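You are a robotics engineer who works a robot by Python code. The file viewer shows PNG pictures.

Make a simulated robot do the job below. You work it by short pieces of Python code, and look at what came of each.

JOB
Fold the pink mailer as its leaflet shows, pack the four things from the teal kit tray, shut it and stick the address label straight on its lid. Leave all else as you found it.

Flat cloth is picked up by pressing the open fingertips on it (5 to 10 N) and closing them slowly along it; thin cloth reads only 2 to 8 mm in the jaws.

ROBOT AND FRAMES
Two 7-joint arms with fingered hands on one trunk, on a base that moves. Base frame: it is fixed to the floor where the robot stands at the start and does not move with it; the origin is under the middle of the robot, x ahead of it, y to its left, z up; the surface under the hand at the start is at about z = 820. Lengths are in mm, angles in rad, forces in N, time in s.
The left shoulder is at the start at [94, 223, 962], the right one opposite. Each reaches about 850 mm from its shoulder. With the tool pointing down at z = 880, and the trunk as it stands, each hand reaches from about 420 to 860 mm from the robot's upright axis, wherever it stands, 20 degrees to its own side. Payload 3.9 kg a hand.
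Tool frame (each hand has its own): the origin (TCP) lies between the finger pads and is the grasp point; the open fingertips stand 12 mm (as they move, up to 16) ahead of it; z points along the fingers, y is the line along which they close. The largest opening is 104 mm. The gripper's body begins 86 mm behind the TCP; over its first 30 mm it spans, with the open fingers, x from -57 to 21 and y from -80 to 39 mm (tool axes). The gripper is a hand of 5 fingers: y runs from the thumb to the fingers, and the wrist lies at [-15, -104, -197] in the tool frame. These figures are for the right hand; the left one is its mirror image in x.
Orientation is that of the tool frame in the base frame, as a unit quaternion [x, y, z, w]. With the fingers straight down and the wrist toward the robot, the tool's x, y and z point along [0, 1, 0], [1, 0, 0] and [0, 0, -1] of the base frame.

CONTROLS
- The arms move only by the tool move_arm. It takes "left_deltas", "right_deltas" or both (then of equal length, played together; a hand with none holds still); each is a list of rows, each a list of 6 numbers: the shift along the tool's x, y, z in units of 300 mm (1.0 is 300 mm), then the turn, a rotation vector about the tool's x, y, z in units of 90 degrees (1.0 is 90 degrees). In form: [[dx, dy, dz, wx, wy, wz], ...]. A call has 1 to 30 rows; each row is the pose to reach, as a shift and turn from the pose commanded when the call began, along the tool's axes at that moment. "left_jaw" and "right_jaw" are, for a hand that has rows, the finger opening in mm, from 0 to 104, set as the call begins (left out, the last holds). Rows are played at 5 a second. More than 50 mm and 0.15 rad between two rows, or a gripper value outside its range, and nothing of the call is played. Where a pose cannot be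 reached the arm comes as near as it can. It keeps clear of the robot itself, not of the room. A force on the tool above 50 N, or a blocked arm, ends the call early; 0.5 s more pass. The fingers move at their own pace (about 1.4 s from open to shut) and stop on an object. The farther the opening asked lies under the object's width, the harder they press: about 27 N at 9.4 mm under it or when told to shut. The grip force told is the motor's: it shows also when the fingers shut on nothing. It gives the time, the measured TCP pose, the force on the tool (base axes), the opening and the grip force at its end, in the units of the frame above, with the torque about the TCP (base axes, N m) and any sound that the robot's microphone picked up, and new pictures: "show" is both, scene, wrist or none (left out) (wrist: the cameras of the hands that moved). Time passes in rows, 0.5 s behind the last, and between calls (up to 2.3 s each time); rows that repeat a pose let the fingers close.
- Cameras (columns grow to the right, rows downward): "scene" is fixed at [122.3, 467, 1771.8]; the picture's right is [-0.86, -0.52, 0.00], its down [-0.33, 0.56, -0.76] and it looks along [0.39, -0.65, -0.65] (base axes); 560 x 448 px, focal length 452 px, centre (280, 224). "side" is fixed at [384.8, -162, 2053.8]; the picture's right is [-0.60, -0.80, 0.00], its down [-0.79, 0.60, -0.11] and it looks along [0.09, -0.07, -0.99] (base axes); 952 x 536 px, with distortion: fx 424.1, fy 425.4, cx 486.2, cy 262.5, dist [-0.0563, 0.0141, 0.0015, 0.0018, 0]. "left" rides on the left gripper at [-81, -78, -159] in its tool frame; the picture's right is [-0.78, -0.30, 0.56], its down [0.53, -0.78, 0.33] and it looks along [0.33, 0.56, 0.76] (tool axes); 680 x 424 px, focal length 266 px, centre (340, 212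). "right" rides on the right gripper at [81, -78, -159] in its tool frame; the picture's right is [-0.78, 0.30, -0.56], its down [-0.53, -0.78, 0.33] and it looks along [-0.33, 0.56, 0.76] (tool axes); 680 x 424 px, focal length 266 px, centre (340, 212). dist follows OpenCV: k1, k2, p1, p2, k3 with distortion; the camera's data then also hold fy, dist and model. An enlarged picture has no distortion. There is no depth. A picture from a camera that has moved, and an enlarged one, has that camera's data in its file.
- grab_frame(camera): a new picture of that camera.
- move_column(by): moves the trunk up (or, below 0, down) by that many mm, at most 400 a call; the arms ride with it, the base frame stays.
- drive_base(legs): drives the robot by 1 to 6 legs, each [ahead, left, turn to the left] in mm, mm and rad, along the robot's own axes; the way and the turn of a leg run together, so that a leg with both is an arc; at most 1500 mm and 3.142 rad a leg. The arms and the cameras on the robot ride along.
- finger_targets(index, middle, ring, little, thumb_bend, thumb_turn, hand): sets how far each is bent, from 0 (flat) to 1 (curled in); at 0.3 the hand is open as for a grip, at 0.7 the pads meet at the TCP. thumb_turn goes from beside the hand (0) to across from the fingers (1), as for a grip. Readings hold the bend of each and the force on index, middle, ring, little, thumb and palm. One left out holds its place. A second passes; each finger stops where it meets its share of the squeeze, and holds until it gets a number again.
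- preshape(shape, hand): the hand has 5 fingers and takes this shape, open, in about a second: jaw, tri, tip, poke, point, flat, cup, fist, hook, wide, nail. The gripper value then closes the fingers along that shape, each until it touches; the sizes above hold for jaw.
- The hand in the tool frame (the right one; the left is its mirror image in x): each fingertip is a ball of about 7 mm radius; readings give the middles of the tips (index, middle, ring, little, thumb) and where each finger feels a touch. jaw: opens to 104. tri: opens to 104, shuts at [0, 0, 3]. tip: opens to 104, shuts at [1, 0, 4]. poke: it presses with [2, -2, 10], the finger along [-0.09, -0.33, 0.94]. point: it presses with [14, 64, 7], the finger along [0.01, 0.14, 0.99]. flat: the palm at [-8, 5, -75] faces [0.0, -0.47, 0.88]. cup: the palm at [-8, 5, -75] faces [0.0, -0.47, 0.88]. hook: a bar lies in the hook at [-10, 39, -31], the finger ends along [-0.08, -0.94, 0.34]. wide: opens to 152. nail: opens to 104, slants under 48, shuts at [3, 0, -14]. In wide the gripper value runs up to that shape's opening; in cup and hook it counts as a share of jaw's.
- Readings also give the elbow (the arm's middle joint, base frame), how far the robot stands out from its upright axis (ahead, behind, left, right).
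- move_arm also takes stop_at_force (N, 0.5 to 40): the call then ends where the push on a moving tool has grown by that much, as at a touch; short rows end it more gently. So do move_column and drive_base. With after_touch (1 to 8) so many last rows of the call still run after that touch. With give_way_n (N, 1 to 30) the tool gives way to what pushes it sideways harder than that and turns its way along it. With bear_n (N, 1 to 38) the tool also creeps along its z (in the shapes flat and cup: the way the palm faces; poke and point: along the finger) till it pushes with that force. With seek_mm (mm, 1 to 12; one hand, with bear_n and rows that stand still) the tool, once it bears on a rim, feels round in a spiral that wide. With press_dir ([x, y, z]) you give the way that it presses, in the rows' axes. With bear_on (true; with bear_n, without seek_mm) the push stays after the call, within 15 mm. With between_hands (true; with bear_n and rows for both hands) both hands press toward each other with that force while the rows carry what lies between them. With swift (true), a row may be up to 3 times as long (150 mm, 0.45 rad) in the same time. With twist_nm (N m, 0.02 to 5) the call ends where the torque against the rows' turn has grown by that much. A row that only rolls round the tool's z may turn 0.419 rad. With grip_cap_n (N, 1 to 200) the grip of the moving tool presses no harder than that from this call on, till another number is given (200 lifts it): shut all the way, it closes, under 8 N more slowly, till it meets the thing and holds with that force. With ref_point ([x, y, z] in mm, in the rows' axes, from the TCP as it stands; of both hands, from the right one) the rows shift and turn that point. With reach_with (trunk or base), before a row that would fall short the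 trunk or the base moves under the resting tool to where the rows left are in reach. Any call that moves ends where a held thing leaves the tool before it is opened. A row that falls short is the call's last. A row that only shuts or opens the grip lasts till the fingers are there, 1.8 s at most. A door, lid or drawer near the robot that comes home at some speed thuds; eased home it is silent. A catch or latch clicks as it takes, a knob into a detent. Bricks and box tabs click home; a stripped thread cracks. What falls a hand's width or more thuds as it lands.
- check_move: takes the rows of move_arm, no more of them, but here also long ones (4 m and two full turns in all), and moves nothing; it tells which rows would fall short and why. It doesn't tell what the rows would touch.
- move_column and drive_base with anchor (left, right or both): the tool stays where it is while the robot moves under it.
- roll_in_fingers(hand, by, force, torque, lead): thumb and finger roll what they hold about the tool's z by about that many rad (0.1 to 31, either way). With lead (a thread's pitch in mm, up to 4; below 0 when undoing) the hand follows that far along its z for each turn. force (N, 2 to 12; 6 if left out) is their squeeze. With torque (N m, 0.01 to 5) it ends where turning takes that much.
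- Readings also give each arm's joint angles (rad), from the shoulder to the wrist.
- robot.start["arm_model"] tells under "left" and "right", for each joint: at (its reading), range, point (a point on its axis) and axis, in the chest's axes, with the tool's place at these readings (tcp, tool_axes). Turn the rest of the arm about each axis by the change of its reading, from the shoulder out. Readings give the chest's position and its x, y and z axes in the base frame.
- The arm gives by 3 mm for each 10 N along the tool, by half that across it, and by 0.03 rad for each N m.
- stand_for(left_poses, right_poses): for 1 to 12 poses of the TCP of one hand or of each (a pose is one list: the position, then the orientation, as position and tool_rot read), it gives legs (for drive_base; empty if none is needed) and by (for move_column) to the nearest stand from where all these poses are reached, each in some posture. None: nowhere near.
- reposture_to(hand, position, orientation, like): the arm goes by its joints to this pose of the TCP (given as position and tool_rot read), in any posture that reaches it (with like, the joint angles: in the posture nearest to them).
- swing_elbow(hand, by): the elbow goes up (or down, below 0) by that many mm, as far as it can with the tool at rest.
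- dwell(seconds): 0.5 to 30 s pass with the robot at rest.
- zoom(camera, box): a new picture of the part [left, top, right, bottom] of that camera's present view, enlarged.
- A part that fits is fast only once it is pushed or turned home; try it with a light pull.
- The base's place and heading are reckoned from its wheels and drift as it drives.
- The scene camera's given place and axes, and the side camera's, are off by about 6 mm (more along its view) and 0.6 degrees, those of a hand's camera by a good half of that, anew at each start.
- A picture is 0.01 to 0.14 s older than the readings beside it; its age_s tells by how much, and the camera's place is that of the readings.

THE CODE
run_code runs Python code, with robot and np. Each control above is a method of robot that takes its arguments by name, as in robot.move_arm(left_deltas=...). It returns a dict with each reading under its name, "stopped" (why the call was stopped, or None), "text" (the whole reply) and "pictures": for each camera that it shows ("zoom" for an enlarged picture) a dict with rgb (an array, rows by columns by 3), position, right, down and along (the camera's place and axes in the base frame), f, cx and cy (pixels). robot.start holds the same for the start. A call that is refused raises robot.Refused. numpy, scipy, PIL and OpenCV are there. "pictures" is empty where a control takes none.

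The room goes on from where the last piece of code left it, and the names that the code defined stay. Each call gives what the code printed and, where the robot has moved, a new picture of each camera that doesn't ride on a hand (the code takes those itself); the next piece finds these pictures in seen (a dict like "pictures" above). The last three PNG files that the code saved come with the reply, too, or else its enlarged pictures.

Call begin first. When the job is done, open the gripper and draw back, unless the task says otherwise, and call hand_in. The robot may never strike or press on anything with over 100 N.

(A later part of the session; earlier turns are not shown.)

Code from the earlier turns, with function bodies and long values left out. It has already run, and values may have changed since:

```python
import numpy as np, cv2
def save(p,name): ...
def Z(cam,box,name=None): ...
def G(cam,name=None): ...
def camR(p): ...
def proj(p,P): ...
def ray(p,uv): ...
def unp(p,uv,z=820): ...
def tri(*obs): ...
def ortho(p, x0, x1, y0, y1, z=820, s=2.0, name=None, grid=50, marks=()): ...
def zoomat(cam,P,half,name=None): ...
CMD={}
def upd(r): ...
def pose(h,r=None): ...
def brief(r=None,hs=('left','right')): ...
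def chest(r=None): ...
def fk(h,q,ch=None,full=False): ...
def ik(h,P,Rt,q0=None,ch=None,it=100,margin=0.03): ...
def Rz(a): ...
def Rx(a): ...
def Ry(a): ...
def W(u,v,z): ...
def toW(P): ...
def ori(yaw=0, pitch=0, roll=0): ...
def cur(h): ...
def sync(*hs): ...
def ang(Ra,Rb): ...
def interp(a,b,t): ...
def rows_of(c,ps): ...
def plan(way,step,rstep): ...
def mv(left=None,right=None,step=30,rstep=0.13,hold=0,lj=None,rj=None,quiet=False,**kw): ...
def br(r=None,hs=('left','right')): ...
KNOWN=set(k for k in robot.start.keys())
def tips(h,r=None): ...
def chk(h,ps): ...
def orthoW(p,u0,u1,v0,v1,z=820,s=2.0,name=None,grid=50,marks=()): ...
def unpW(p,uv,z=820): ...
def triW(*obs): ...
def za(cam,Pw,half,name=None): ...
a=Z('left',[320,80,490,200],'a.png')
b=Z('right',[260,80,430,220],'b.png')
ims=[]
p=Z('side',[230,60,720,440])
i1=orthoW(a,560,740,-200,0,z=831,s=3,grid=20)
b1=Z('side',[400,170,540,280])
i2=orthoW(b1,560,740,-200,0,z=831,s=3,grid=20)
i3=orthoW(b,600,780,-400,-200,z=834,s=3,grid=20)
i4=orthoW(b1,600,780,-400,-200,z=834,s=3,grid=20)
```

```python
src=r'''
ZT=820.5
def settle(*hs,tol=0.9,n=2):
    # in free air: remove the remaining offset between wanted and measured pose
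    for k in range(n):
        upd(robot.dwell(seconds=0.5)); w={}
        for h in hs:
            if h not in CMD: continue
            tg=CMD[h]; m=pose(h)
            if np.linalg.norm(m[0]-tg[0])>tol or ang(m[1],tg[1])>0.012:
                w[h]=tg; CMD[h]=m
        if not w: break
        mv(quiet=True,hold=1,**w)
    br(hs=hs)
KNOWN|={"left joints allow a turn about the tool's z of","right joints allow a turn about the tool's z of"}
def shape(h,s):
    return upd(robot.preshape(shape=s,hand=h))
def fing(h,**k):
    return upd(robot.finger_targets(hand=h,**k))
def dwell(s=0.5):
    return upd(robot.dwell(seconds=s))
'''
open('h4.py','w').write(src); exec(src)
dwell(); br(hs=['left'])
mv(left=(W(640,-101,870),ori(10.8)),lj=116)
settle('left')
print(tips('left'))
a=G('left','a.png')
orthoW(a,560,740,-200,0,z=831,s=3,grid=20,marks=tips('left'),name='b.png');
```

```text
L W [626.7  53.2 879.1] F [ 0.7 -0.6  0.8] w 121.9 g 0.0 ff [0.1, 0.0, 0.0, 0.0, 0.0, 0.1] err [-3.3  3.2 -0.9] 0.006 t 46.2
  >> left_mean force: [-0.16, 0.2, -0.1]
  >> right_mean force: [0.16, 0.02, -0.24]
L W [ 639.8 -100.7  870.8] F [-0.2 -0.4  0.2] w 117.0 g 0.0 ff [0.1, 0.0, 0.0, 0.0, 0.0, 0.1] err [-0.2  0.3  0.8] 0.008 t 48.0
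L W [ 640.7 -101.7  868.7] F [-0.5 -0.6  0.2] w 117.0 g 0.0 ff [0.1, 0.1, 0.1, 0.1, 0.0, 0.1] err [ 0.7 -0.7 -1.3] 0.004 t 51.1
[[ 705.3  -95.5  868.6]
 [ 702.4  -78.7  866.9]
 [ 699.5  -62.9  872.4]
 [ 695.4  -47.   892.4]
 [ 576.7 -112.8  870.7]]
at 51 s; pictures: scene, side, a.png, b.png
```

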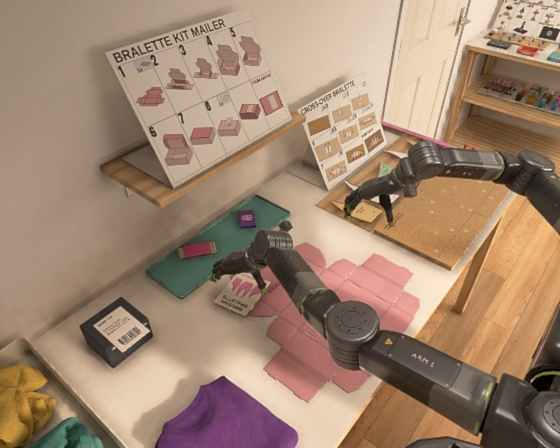

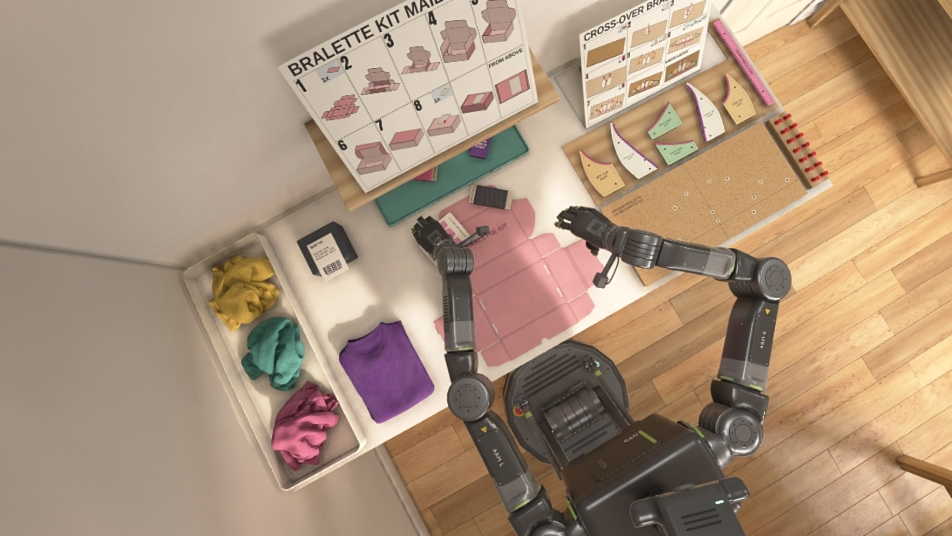

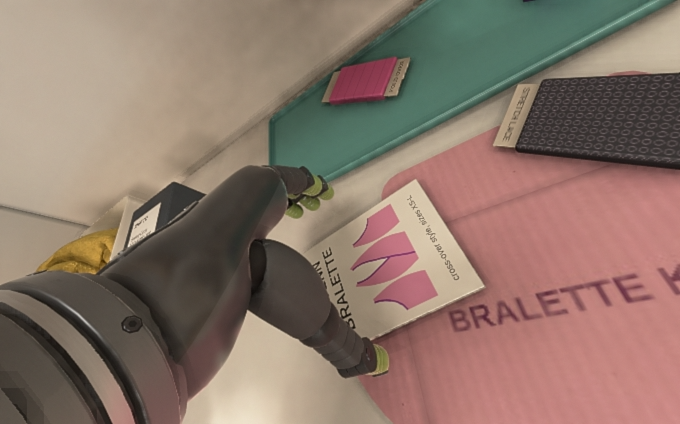

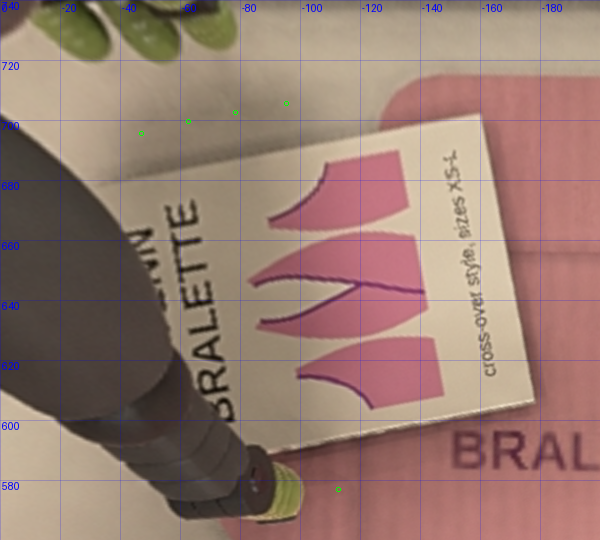

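```python
mv(left=(W(641,-106,845),ori(10.8)),step=10)
r=mv(left=(W(641,-106,822),ori(10.8)),step=3,stop_at_force=2.5)
print(tips('left'))
p=toW(pose('left')[0])
r=mv(left=(W(641,-106,p[2]+2),ori(10.8)),lj=85,hold=8,grip_cap_n=12)
print(tips('left'))
r=mv(left=(W(641,-106,p[2]+25),ori(10.8)),step=5)
G('left','a.png');za('scene',(640,-100,840),40,'b.png')
```

```text
L W [ 643.5 -104.1  845.2] F [-0.  -0.4  0.6] w 117.0 g 0.0 ff [0.0, 0.1, 0.1, 0.0, 0.0, 0.0] err [2.5 1.9 0.2] 0.005 t 54.1
L W [ 642.3 -104.4  829.5] F [ 0.2  0.3 -0.1] w 116.9 g 0.1 ff [0.1, 0.0, 0.0, 0.0, 0.5, 0.1]  t 56.1
STOPPED: stopped in row 8 (left hand): the force on the tool changed by as much as was asked; the commanded pose now lies on the row's line, as far along as the tool got
  >> left_touch: [-, -, -, -, [-0.5, -65.5, 4.7]]
  >> stopped in row 8 (left hand): the force on the tool changed by as much as was asked; the commanded pose now lies on the row's line, as far along as the tool got
[[ 707.   -98.2  829.3]
 [ 704.8  -81.5  829.6]
 [ 701.1  -65.6  833. ]
 [ 697.1  -49.7  853. ]
 [ 576.8 -116.4  832.8]]
L W [ 641.6 -108.7  833.2] F [ 1.2 -0.6  3.4] w 91.6 g 11.8 ff [8.4, 3.5, 1.3, 0.1, 12.7, 0.0] err [ 0.6 -2.7  1.7] 0.009 t 58.0
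  >> left_mean force: [0.44, 0.12, 3.49]
  >> left_touch: [[-6.2, 44.4, 2.8], [11.4, 45.6, 3.5], [28.5, 44.6, 1.6], -, [-0.4, -55.5, 3.1]]
  >> right_mean force: [0.02, 0.04, 0.02]
[[ 691.8 -105.8  829. ]
 [ 689.4  -89.3  828.4]
 [ 685.6  -72.6  832.8]
 [ 676.1  -59.1  846. ]
 [ 582.4 -119.4  832.9]]
L W [ 639.8 -106.4  847.9] F [-0.5  0.2 -0.2] w 85.9 g 0.0 ff [0.0, 0.0, 0.0, 0.1, 0.1, 0.0]  t 59.5
STOPPED: stopped in row 5 (left hand): the held thing left the tool; the commanded pose is now the measured one
  >> stopped in row 5 (left hand): the held thing left the tool; the commanded pose is now the measured one
at 60 s; pictures: scene, side, a.png, b.png
```

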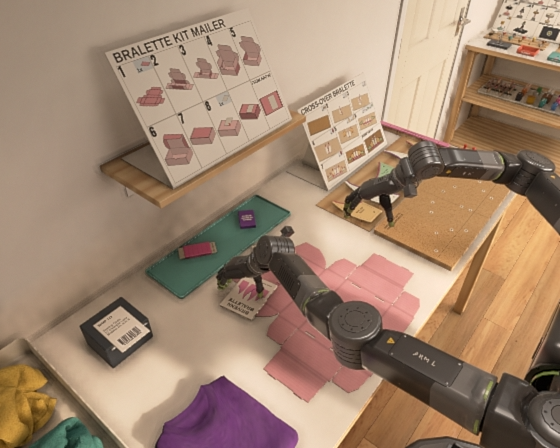

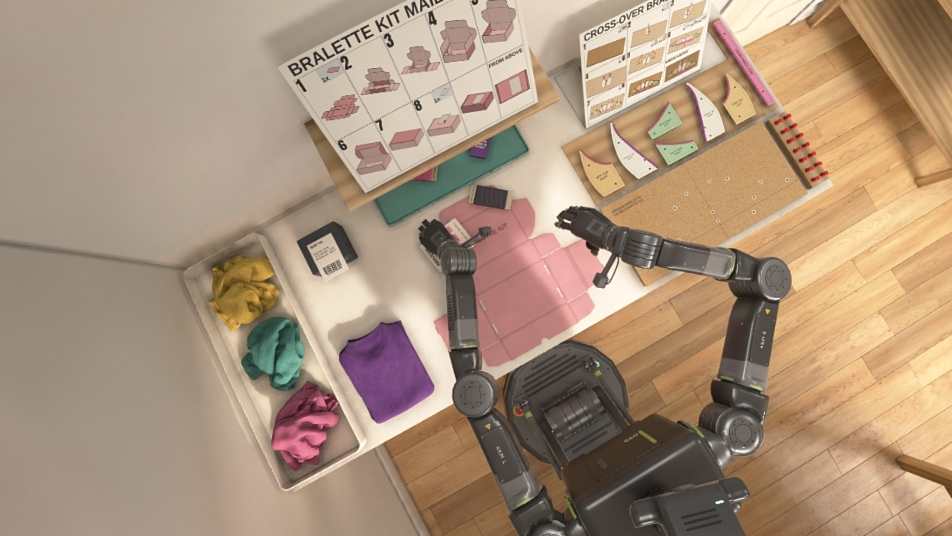

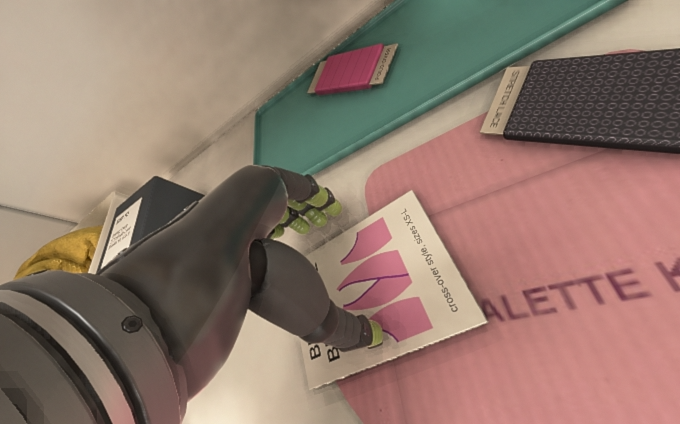

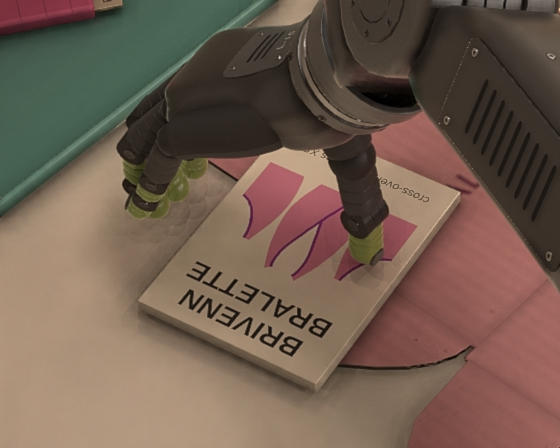

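```python
mv(left=(W(625,-95,880),ori(10.8)),lj=116)
settle('left',n=1)
a=G('left')
i1=orthoW(a,540,740,-200,0,z=831,s=3,grid=20,marks=tips('left'))
i2=orthoW(za('scene',(630,-100,840),45),540,740,-200,0,z=831,s=3,grid=20,marks=tips('left'))
save(np.hstack([i1,i2]),'a.png')
```

```text
L W [625.2 -96.8 881.1] F [-0.2 -0.3  0.2] w 112.8 g 0.0 ff [0.0, 0.0, 0.1, 0.1, 0.0, 0.1] err [ 0.2 -1.8  1.1] 0.004 t 62.7
L W [625.5 -95.  878.7] F [-0.3  0.2  0.2] w 112.8 g 0.1 ff [0.0, 0.1, 0.1, 0.0, 0.0, 0.1] err [ 0.5 -0.  -1.3] 0.006 t 63.8
at 64 s; pictures: scene, side, a.png
```

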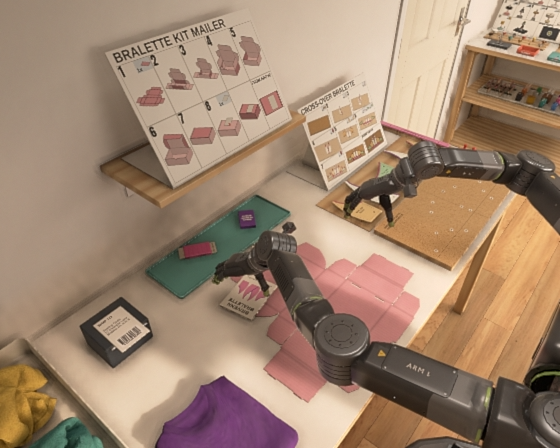

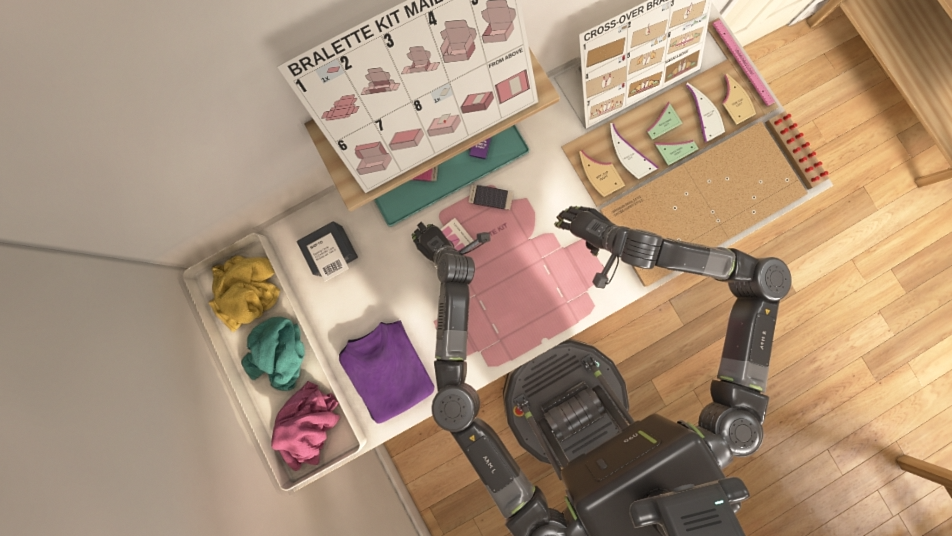

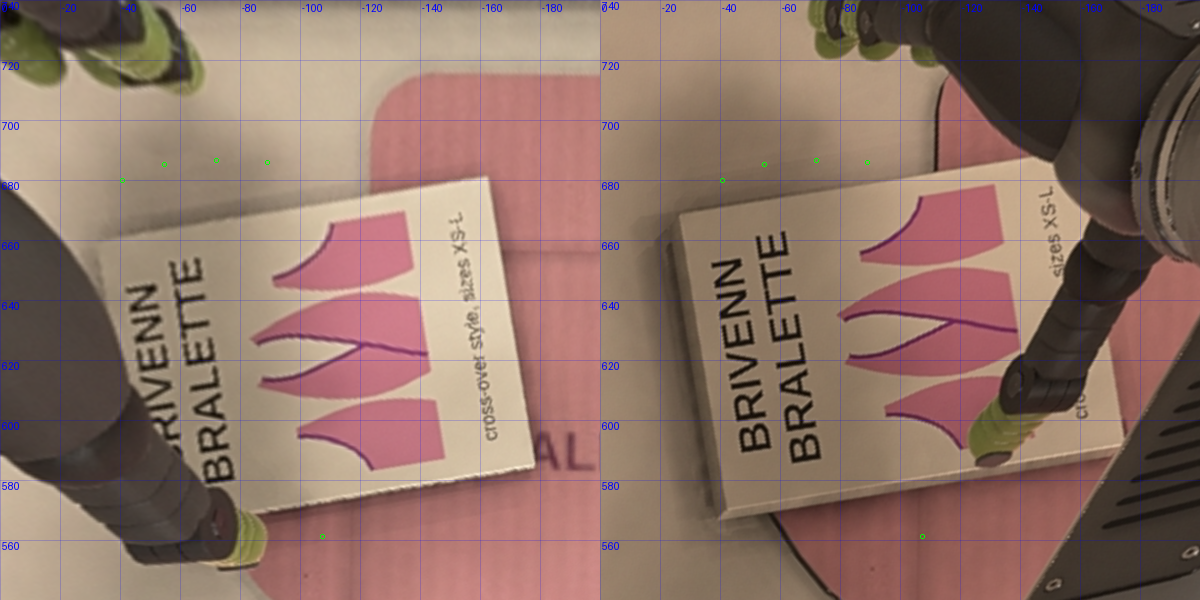

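```python
R=ori(9.3,-1.5)
mv(left=(W(622,-108,845),R),step=10,lj=112)
settle('left',n=1)
r=mv(left=(W(622,-108,822),R),step=2,stop_at_force=2.5)
print(tips('left'))
p=toW(pose('left')[0])
r=mv(left=(W(*p)+[0,0,0.5],R),lj=80,hold=12,grip_cap_n=5)
print(tips('left'))
r=mv(left=(W(*p)+[0,0,10],R),step=2)
print(tips('left'))
G('left','a.png');za('scene',(630,-100,840),40,'b.png')
```

```text
L W [ 620.8 -106.2  844.2] F [-0.4 -0.1  0. ] w 110.7 g 0.1 ff [0.0, 0.0, 0.0, 0.1, 0.1, 0.1] err [-1.2  1.8 -0.8] 0.011 t 67.2
L W [ 622.8 -109.3  845.7] F [-0.6 -0.3  0.6] w 110.7 g 0.1 ff [0.0, 0.1, 0.0, 0.0, 0.1, 0.0] err [ 0.8 -1.3  0.7] 0.007 t 68.5
L W [ 624.  -109.6  831.1] F [-0.4  1.1  0.8] w 110.6 g 0.0 ff [0.0, 1.0, 0.0, 0.0, 0.0, 0.1]  t 71.0
STOPPED: stopped in row 10 (left hand): the force on the tool changed by as much as was asked; the commanded pose now lies on the row's line, as far along as the tool got
  >> left_touch: [-, [8.8, 66.9, 9.2], -, -, -]
  >> stopped in row 10 (left hand): the force on the tool changed by as much as was asked; the commanded pose now lies on the row's line, as far along as the tool got
[[ 686.7 -106.   828.8]
 [ 685.8  -88.5  827.6]
 [ 682.7  -71.1  831.7]
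 [ 678.4  -56.8  851.9]
 [ 561.3 -119.9  833.8]]
L W [ 623.2 -108.7  832.8] F [0.7 0.7 3. ] w 94.3 g 5.0 ff [3.0, 3.8, 0.9, 0.0, 4.9, 0.0] err [-0.7  0.9  1.2] 0.008 t 73.7
  >> left_mean force: [0.83, -0.21, 3.24]
  >> left_touch: [[-5.5, 46.2, 4.0], [9.0, 50.2, 9.4], [28.5, 45.0, 1.7], -, [-0.3, -54.6, 4.5]]
  >> right_mean force: [0.01, 0.14, 0.07]
[[ 674.3 -106.9  827. ]
 [ 671.4  -89.8  827.4]
 [ 667.8  -73.9  831.1]
 [ 661.2  -58.6  845.9]
 [ 564.9 -117.7  832.7]]
L W [ 624.2 -108.3  842. ] F [ 0.5 -0.2 -0.1] w 84.8 g 5.2 ff [0.4, 0.0, 0.1, 0.1, 0.0, 0.0]  t 75.7
STOPPED: stopped in row 5 (left hand): the held thing left the tool; the commanded pose is now the measured one
  >> stopped in row 5 (left hand): the held thing left the tool; the commanded pose is now the measured one
[[ 666.7 -107.4  836.5]
 [ 665.7  -91.   837.3]
 [ 665.9  -74.8  841.1]
 [ 664.2  -58.5  854.2]
 [ 577.7 -115.6  839.4]]
at 76 s; pictures: scene, side, a.png, b.png
```

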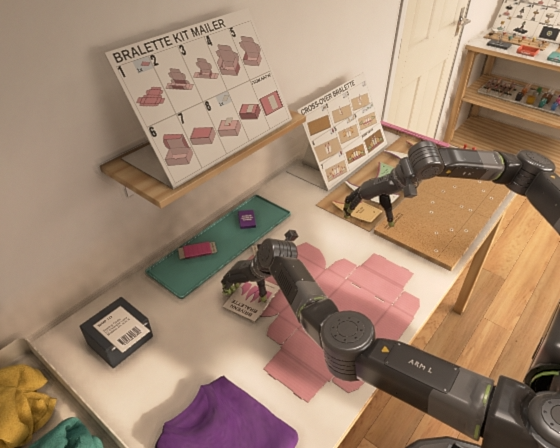

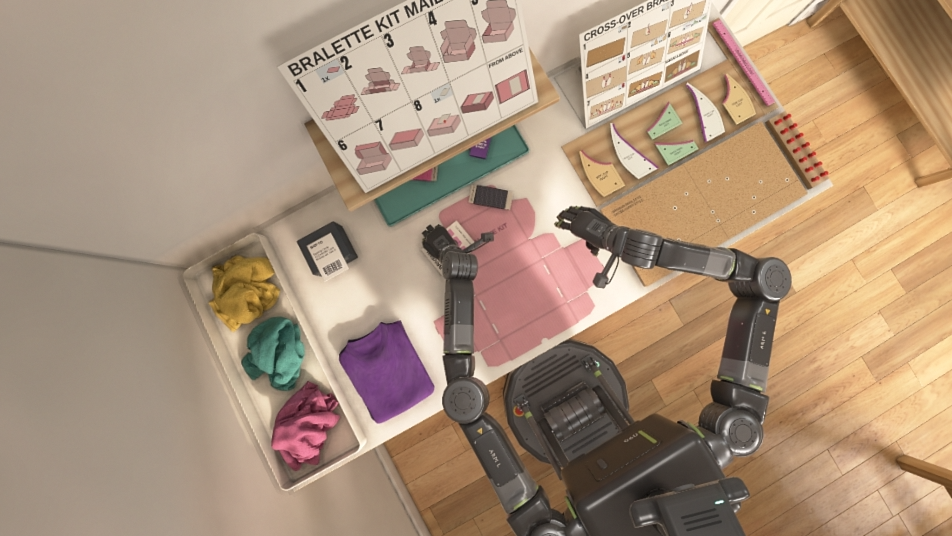

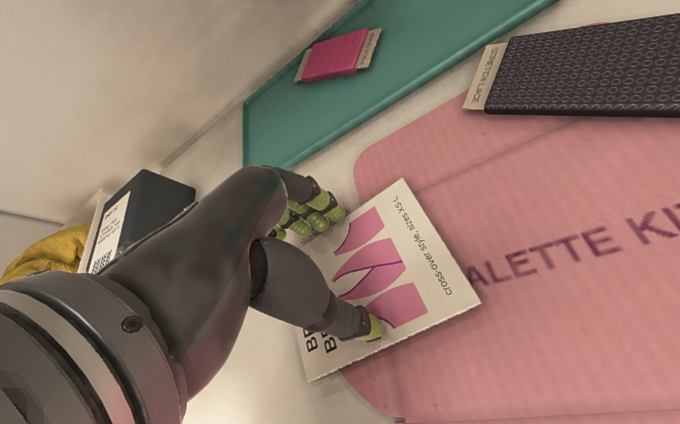

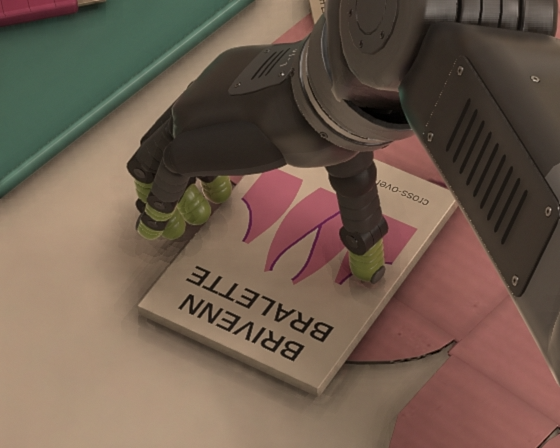

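```python
mv(left=(W(622,-108,875),ori(5)),step=10,lj=70,grip_cap_n=200)
shape('left','tip')
mv(left=(W(612,-200,870),ori(5)),lj=55,hold=3)
settle('left',n=1)
print(tips('left'))
a=G('left')
i1=orthoW(a,520,720,-230,-10,z=830,s=3,grid=20,marks=tips('left'),name='a.png')
```

```text
L W [ 622.3 -107.2  874.2] F [-0.6 -0.1 -0.5] w 70.9 g 0.1 ff [0.0, 0.1, 0.1, 0.0, 0.1, 0.0] err [ 0.3  0.8 -0.8] 0.005 t 79.2
L W [ 610.6 -201.4  869.9] F [-0.2 -0.3  0.7] w 54.8 g 0.1 ff [0.0, 0.0, 0.0, 0.1, 0.0, 0.0] err [-1.4 -1.4 -0.1] 0.005 t 81.9
  >> left_mean force: [0.02, -0.16, 0.1]
  >> right_mean force: [-0.18, 0.3, 0.33]
L W [ 610.5 -198.6  869.8] F [-0.9 -0.1  1. ] w 54.8 g 0.0 ff [0.0, 0.1, 0.1, 0.1, 0.0, 0.0] err [-1.5  1.4 -0.2] 0.004 t 82.9
[[ 644.  -195.7  865.6]
 [ 605.4 -190.1  916.1]
 [ 601.9 -174.5  924.4]
 [ 599.1 -163.   932. ]
 [ 575.7 -201.3  866.8]]
at 83 s; pictures: scene, side, a.png
```

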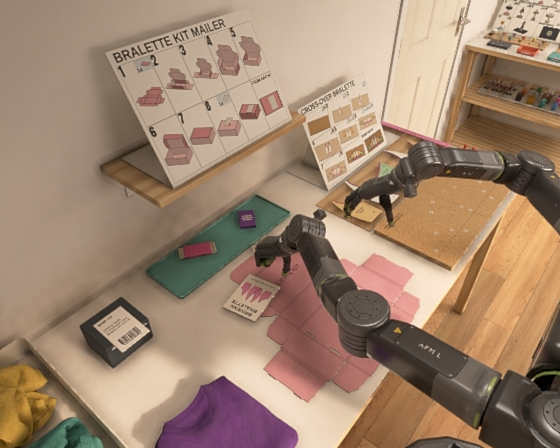

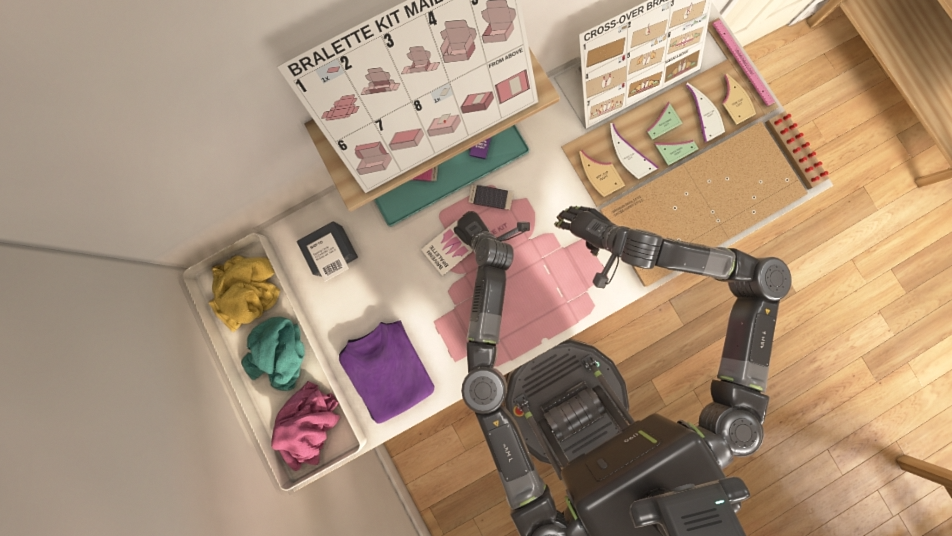

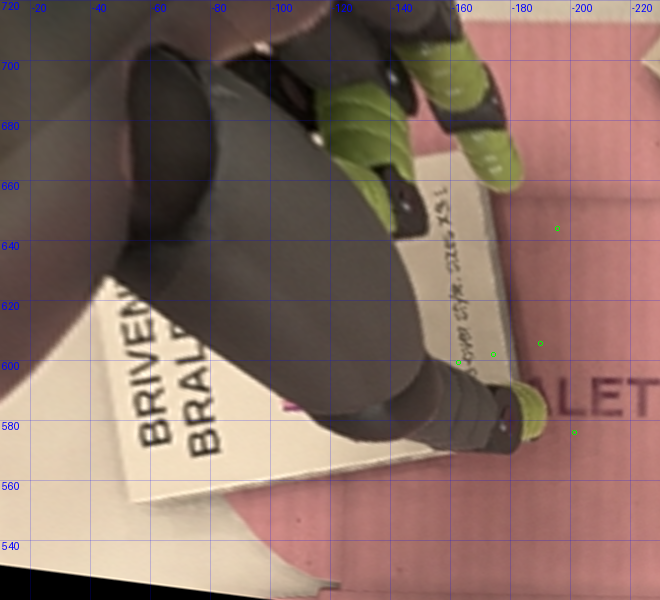

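```python
R=ori(6,1)
mv(left=(W(620,-198,845),R),step=10)
r=mv(left=(W(620,-198,825),R),step=2,stop_at_force=2)
print(tips('left')); z=toW(pose('left')[0])[2]
mv(left=(W(620,-198,z+1.2),R),hold=1)
mv(left=(W(624,-130,z+1.2),ori(3,1)),step=5,stop_at_force=6)
print(tips('left'))
za('scene',(630,-100,840),50,'b.png')
```

```text
L W [ 621.4 -196.1  844.3] F [ 0.3 -0.3  0.4] w 54.8 g 0.1 ff [0.0, 0.0, 0.1, 0.1, 0.0, 0.1] err [ 1.4  1.9 -0.7] 0.009 t 86.0
L W [ 620.9 -197.1  835.8] F [ 0.3 -0.3  2. ] w 54.6 g 0.1 ff [0.0, 0.1, 0.0, 0.0, 1.2, 0.0]  t 87.8
STOPPED: stopped in row 6 (left hand): the force on the tool changed by as much as was asked; the commanded pose now lies on the row's line, as far along as the tool got
  >> left_touch: [-, -, -, -, [-4.2, -38.6, 12.1]]
  >> stopped in row 6 (left hand): the force on the tool changed by as much as was asked; the commanded pose now lies on the row's line, as far along as the tool got
[[ 654.4 -193.5  832.3]
 [ 614.7 -188.8  882. ]
 [ 610.8 -173.3  890.2]
 [ 607.6 -161.9  897.8]
 [ 585.8 -200.8  832. ]]
L W [ 621.3 -197.2  836.2] F [ 0.3  0.4 -0.2] w 54.9 g 0.1 ff [0.0, 0.1, 0.0, 0.0, 0.0, 0.0] err [ 1.3  0.8 -0.8] 0.007 t 88.4
L W [ 623.1 -129.4  835.5] F [-0.1 -1.5  0.4] w 54.8 g 0.1 ff [0.3, 0.1, 0.0, 0.0, 0.0, 0.0] err [-0.9  0.6 -1.5] 0.004 t 91.7
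  >> left_touch: [[6.3, 33.7, 7.7], -, -, -, -]
[[ 656.8 -127.6  831.7]
 [ 617.7 -120.5  881.7]
 [ 614.7 -104.7  889.8]
 [ 612.1  -93.1  897.3]
 [ 587.1 -131.3  832.2]]
at 92 s; pictures: scene, side, b.png
```

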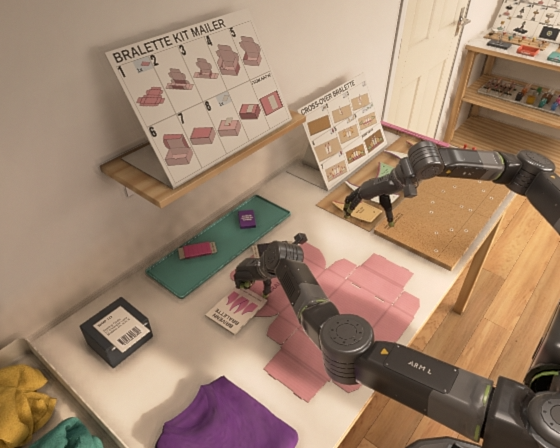

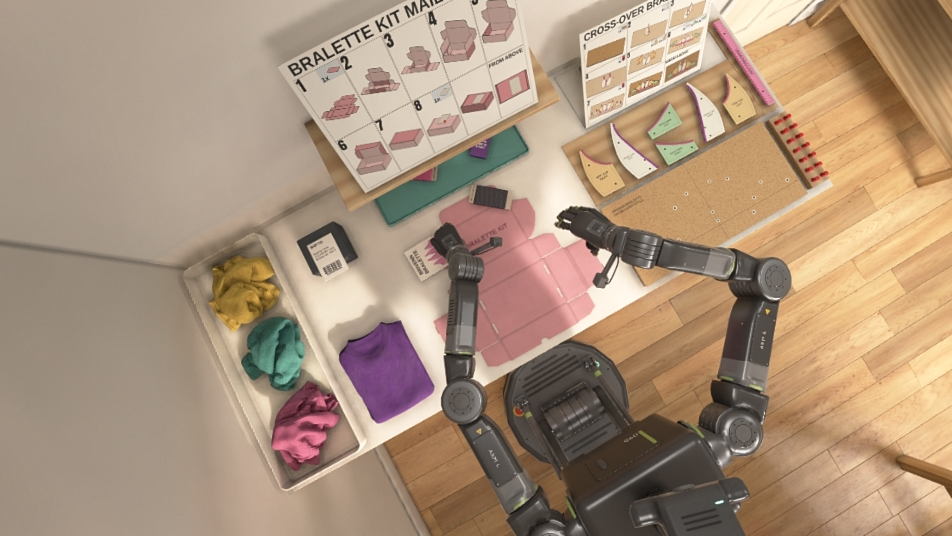

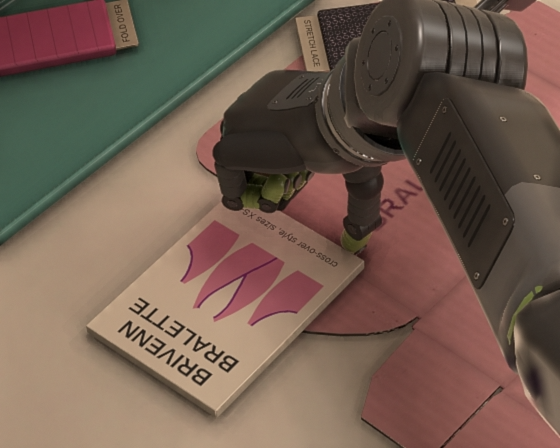

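```python
mv(left=[(W(626,-45,z+1.2),ori(1,1)),(W(627,-35,z-1),ori(0,1)),(W(628,25,z-1),ori(0,1))],step=5,stop_at_force=6)
mv(left=[(W(628,15,z+5),ori(0,1)),(W(600,15,930),ori(0,0))],step=15)
mv(left=(W(480,40,960),ori(-10)))
Rr=ori(-40.5)
chk('right',[(W(660,-300,950),Rr),(W(681,-286,836),Rr),(W(675,-465,836),Rr)])
```

```text
L W [628.4 -34.1 838.3] F [ 0.9 -0.2  2.3] w 46.7 g 5.1 ff [3.0, 0.0, 0.1, 0.1, 0.0, 0.1]  t 98.8
STOPPED: stopped in row 23 (left hand): the force on the tool changed by as much as was asked; the commanded pose now lies on the row's line, as far along as the tool got
  >> left_touch: [[3.0, 32.5, 11.9], -, -, -, -]
  >> stopped in row 23 (left hand): the force on the tool changed by as much as was asked; the commanded pose now lies on the row's line, as far along as the tool got
L W [600.1  13.9 926.4] F [ 0.6 -0.   0.4] w 57.8 g 0.1 ff [0.0, 0.1, 0.0, 0.0, 0.0, 0.0] err [ 0.1 -1.1 -3.6] 0.007 t 102.3
L W [478.9  41.7 956.4] F [-0.3  0.5  0. ] w 57.8 g 0.0 ff [0.1, 0.1, 0.1, 0.0, 0.1, 0.0] err [-1.1  1.7 -3.6] 0.006 t 103.7
right hand would fall short: row 1, 2, 3 (row 1: the arm is stretched; short by 29.0 mm and 0.122 rad; the last pose is in reach with the trunk moved by -200.0 mm; with reach_with the robot looks for a place from which the rows are in reach)
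right fingertips at the last pose, as now bent (base frame): [[650.0, -589.0, 833.0], [638.0, -600.0, 832.0], [626.0, -611.0, 836.0], [612.0, -620.0, 855.0], [566.0, -504.0, 834.0]]
at 104 s; pictures: scene, side
```

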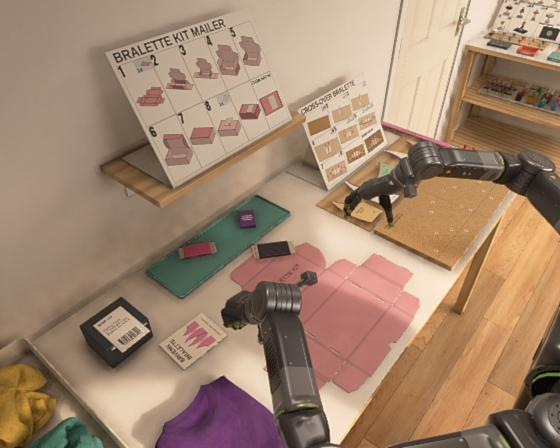

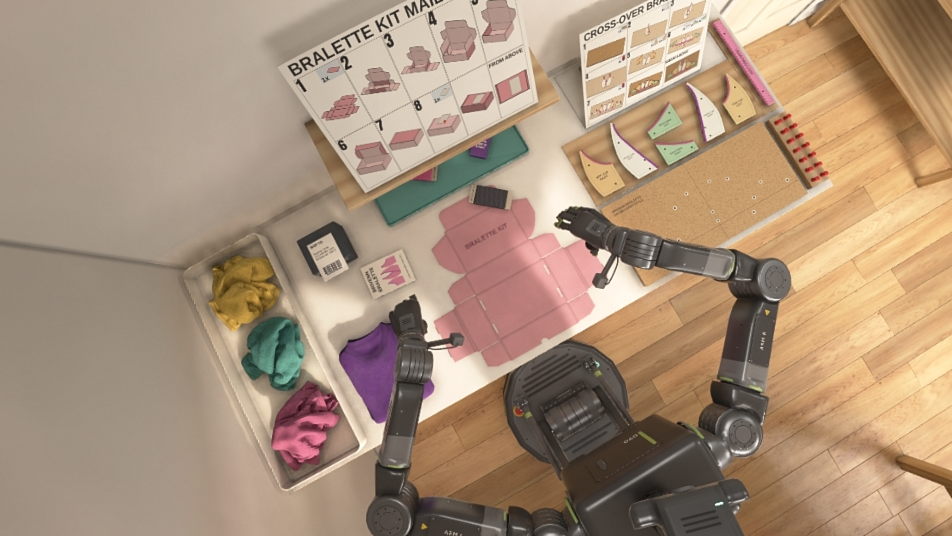

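```python
mv(left=(W(450,60,1000),ori(-10)))
r=upd(robot.move_column(by=-130,anchor='both')); sync(); br(); print(toW(r['chest position']),toW(r['left_elbow']),toW(r['right_elbow']))
chk('right',[(W(660,-300,900),Rr),(W(681,-286,836),Rr),(W(675,-465,836),Rr)])
p=Z('side',[340,150,640,400])
orthoW(p,200,800,-550,200,s=1.5,name='a.png');
```

```text
L W [451.3  62.1 997. ] F [-0.6 -0.7 -0.4] w 57.8 g 0.2 ff [0.0, 0.0, 0.1, 0.0, 0.1, 0.0] err [ 1.3  2.1 -3. ] 0.009 t 106.6
L W [451.1  62.4 998. ] F [-0.5  0.3 -0.1] w 57.8 g 0.0 ff [0.1, 0.0, 0.0, 0.0, 0.0, 0.0]  t 109.3
R W [ 447.7 -399.3 1000.3] F [ 0.1 -0.5  0.1] w 96.8 g 0.0 ff [0.0, 0.0, 0.1, 0.1, 0.0, 0.0]  t 109.3
[ -55.8 -214.5 1002.7] [ 161.1  276.3 1050.4] [ 208.8 -667.3 1040.8]
right hand would fall short: row 2 (row 2: joint 4 at its end (1 is at the shoulder); short by 58.0 mm and 0.0 rad; another posture of the arm reaches the last pose; with reach_with the robot looks for a place from which the rows are in reach)
right fingertips at the last pose, as now bent (base frame): [[652.0, -590.0, 832.0], [640.0, -601.0, 831.0], [628.0, -612.0, 835.0], [615.0, -621.0, 854.0], [568.0, -505.0, 833.0]]
at 109 s; pictures: scene, side, a.png
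```

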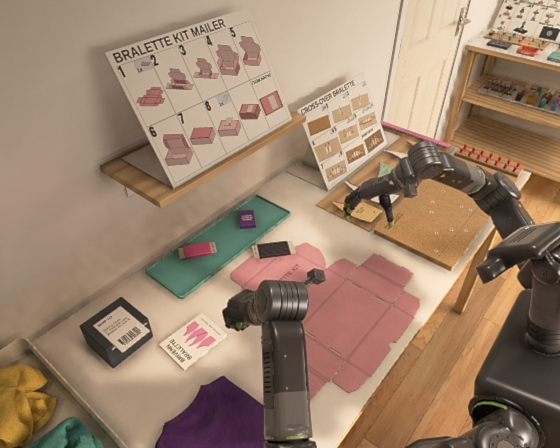

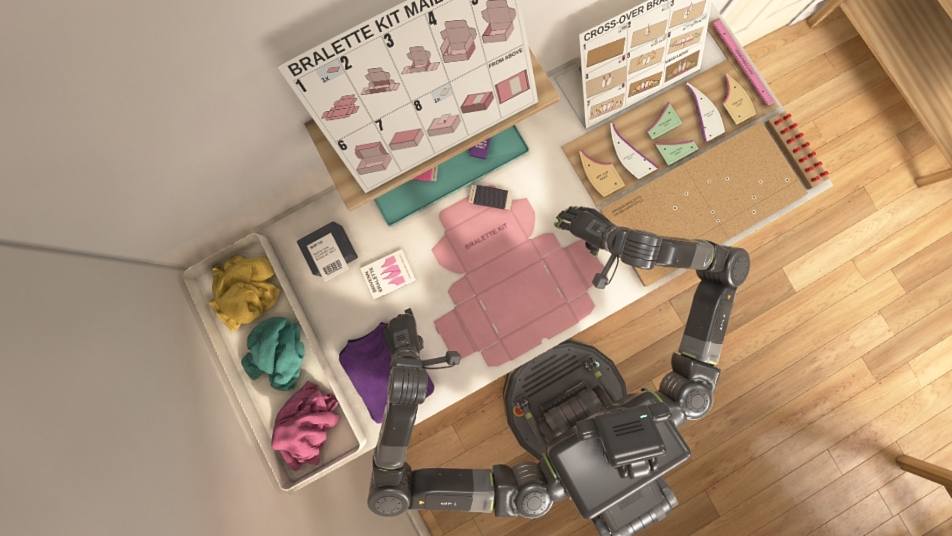

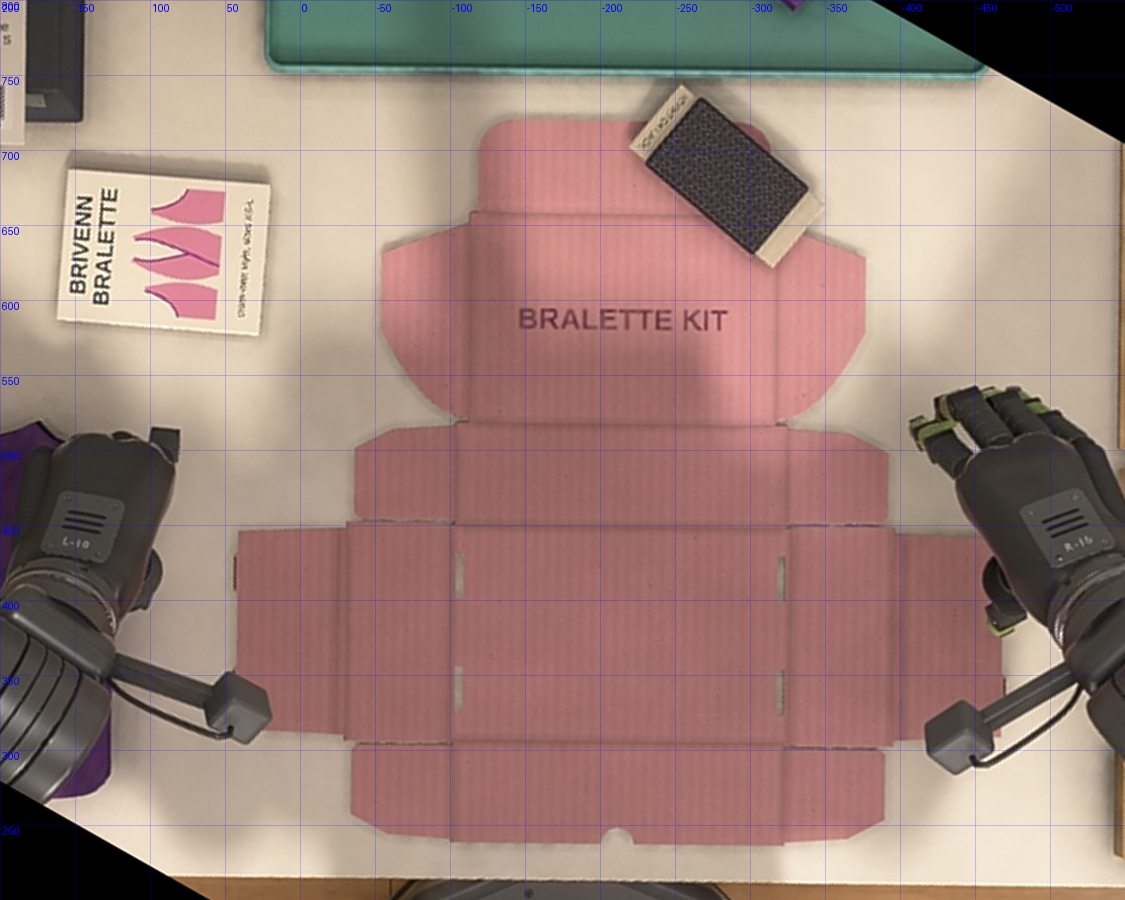

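```python
np.set_printoptions(precision=2)
print(ik('right',W(681,-286,836),Rr))
r=upd(robot.move_column(by=-70,anchor='both')); sync(); br(); print(toW(r['chest position']),toW(r['left_elbow']),toW(r['right_elbow']),r['right_joint angles'])
print(ik('right',W(681,-286,836),Rr))
np.set_printoptions(precision=1)
chk('right',[(W(560,-350,940),ori(-10)),(W(660,-300,900),Rr),(W(681,-286,870),Rr),(W(681,-286,836),Rr),(W(675,-465,860),Rr)])
```

```text
(array([ 1.87, -0.15, -1.5 ,  0.36, -2.23,  1.39, -1.89]), np.float64(12.270689019625971), np.float64(0.01564669546236159))
L W [452.1   61.79 999.1 ] F [-0.34  0.26 -0.2 ] w 57.8 g 0.0 ff [0.1, 0.0, 0.0, 0.1, 0.0, 0.0]  t 113.2
R W [ 447.2  -399.41 1000.7 ] F [ 0.63 -0.93 -0.7 ] w 96.8 g 0.1 ff [0.0, 0.1, 0.0, 0.1, 0.1, 0.1]  t 113.2
[ -16.57 -213.39  917.2 ] [205.24 263.47 992.4 ] [ 254.76 -648.28  992.4 ] [2.288, 0.75, -0.986, 1.703, -1.614, 1.806, -2.525]
(array([ 2.15, -0.12, -1.4 ,  0.45, -2.24,  1.59, -1.93]), np.float64(0.09000941578227815), np.float64(0.0003475956108862708))
every row is in reach
right fingertips at the last pose, as now bent (base frame): [[653.0, -590.0, 856.0], [640.0, -601.0, 855.0], [628.0, -612.0, 859.0], [615.0, -621.0, 878.0], [569.0, -506.0, 857.0]]
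at 113 s; pictures: scene, side
```

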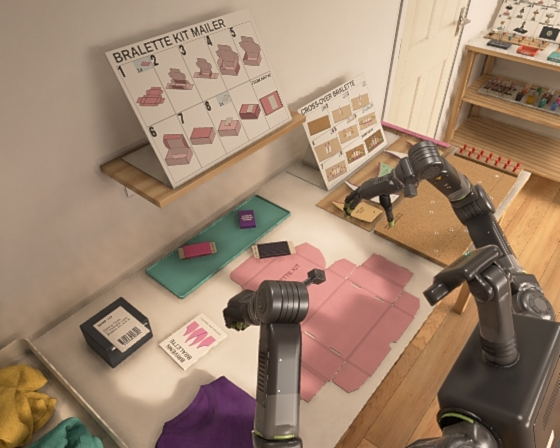

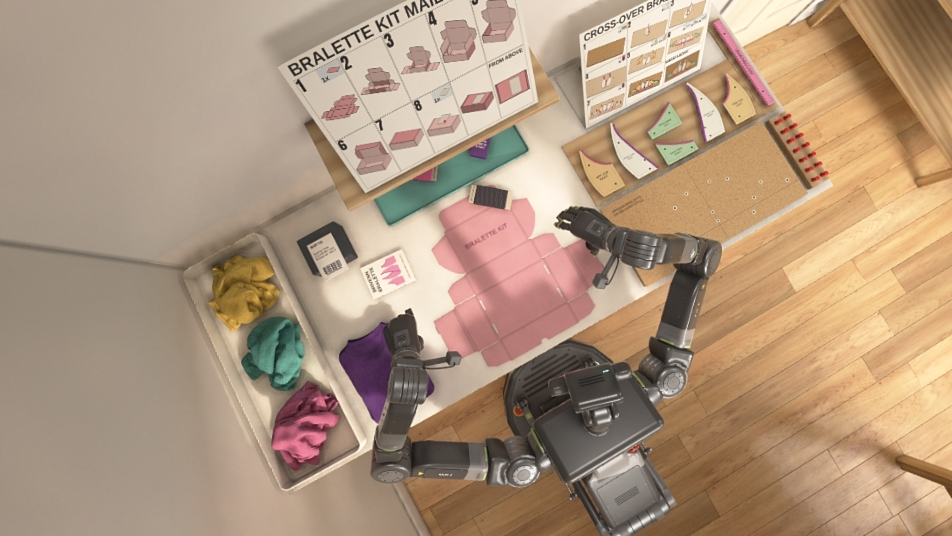

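```python
Rr=ori(-40.5,1)
mv(right=[(W(560,-350,940),ori(-10)),(W(660,-300,900),Rr),(W(682,-282,865),Rr)],rj=80)
settle('right')
print(tips('right'))
a=G('right','b.png')
orthoW(a,600,780,-400,-200,z=834,s=3,grid=20,marks=tips('right'),name='a.png');
```

```text
R W [ 684.4 -279.8  864.5] F [-0.4 -0.2 -0.1] w 81.0 g 0.0 ff [0.1, 0.0, 0.0, 0.1, 0.0, 0.0] err [ 2.4  2.2 -0.5] 0.005 t 118.4
R W [ 681.2 -283.1  864.9] F [-0.4  0.8  0.5] w 81.0 g 0.0 ff [0.0, 0.1, 0.0, 0.0, 0.1, 0.0] err [-0.8 -1.1 -0.1] 0.003 t 121.6
[[ 721.1 -309.5  861.7]
 [ 709.5 -322.2  862. ]
 [ 700.4 -334.6  865.3]
 [ 689.1 -345.7  879.2]
 [ 645.4 -251.9  861.2]]
at 122 s; pictures: scene, side, b.png, a.png
```

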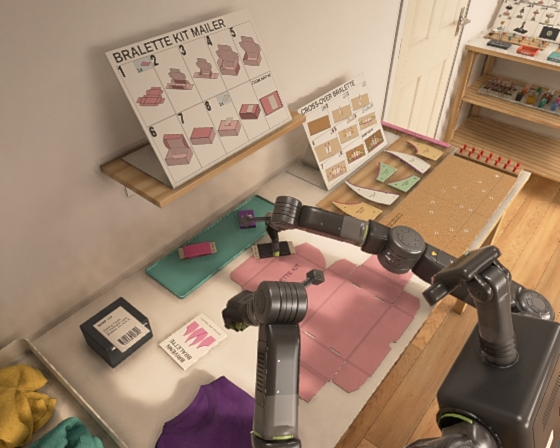

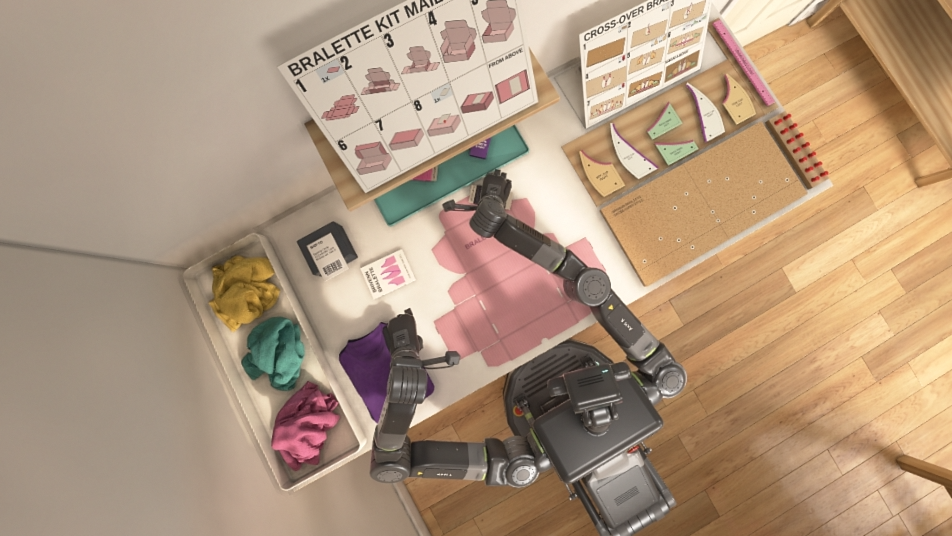

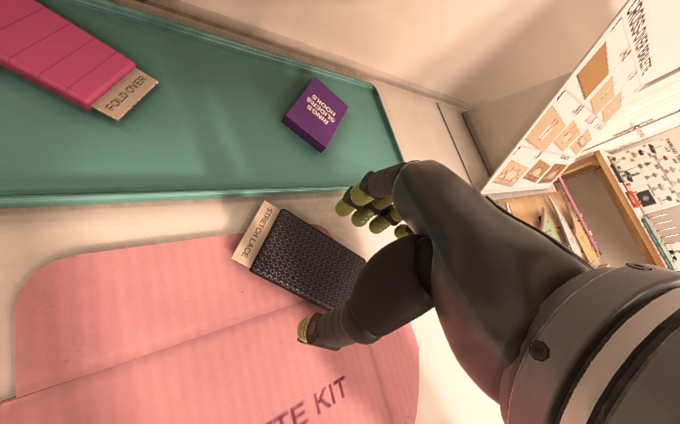

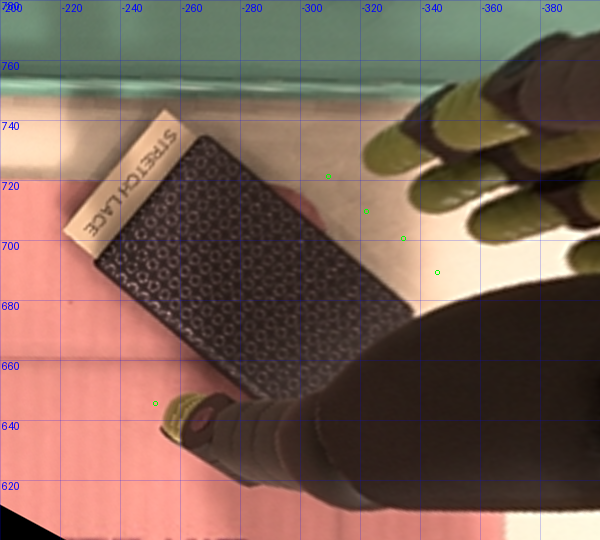

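```python
mv(right=(W(684,-285,848),Rr),step=10)
r=mv(right=(W(684,-285,825),Rr),step=2,stop_at_force=2)
print(tips('right')); z=toW(pose('right')[0])[2]
mv(right=(W(684,-285,z+0.8),Rr),rj=40,hold=8,grip_cap_n=10)
print(tips('right'))
r=mv(right=(W(684,-285,z+30),Rr),step=5)
G('right','a.png')
```

```text
R W [ 683.1 -285.7  845.5] F [ 0.2 -0.8 -0.7] w 81.0 g 0.1 ff [0.0, 0.0, 0.0, 0.0, 0.1, 0.1] err [-0.9 -0.7 -2.5] 0.004 t 122.3
R W [ 682.1 -287.   834.9] F [ 0.3 -1.3  1.2] w 81.1 g 0.1 ff [0.0, 0.0, 0.1, 0.0, 0.4, 0.1]  t 124.5
STOPPED: stopped in row 9 (right hand): the force on the tool changed by as much as was asked; the commanded pose now lies on the row's line, as far along as the tool got
  >> right_touch: [-, -, -, -, [1.9, -52.8, 10.8]]
  >> stopped in row 9 (right hand): the force on the tool changed by as much as was asked; the commanded pose now lies on the row's line, as far along as the tool got
[[ 722.  -313.3  831.7]
 [ 710.4 -326.   832. ]
 [ 701.4 -338.4  835.3]
 [ 690.  -349.5  849.2]
 [ 646.3 -255.7  831.2]]
R W [ 687.2 -283.3  835.2] F [ 0.5  0.3 -0.5] w 51.4 g 10.5 ff [5.8, 3.5, 0.9, 0.0, 10.0, 0.0] err [ 3.2  1.7 -0.5] 0.002 t 126.4
  >> left_mean force: [0.12, 0.04, -0.05]
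  >> right_mean force: [0.01, -0.09, 0.11]
  >> right_touch: [[5.7, 27.1, 3.9], [-9.9, 26.8, 4.2], [-26.8, 27.9, 3.5], -, [0.3, -30.0, 2.8]]
[[ 715.4 -299.   831.9]
 [ 703.8 -312.4  832.5]
 [ 693.1 -325.1  834.9]
 [ 681.7 -333.2  848.5]
 [ 659.6 -259.4  831.9]]
R W [ 686.2 -282.5  865.2] F [ 0.  0. -1.] w 51.4 g 9.9 ff [5.8, 3.5, 0.7, 0.0, 10.1, 0.1] err [2.2 2.5 0.3] 0.004 t 128.5
  >> right_touch: [[5.9, 26.7, 4.9], [-10.3, 27.3, 3.6], [-27.1, 26.9, 3.5], -, [-1.1, -31.2, 2.9]]
at 128 s; pictures: scene, side, a.png
```

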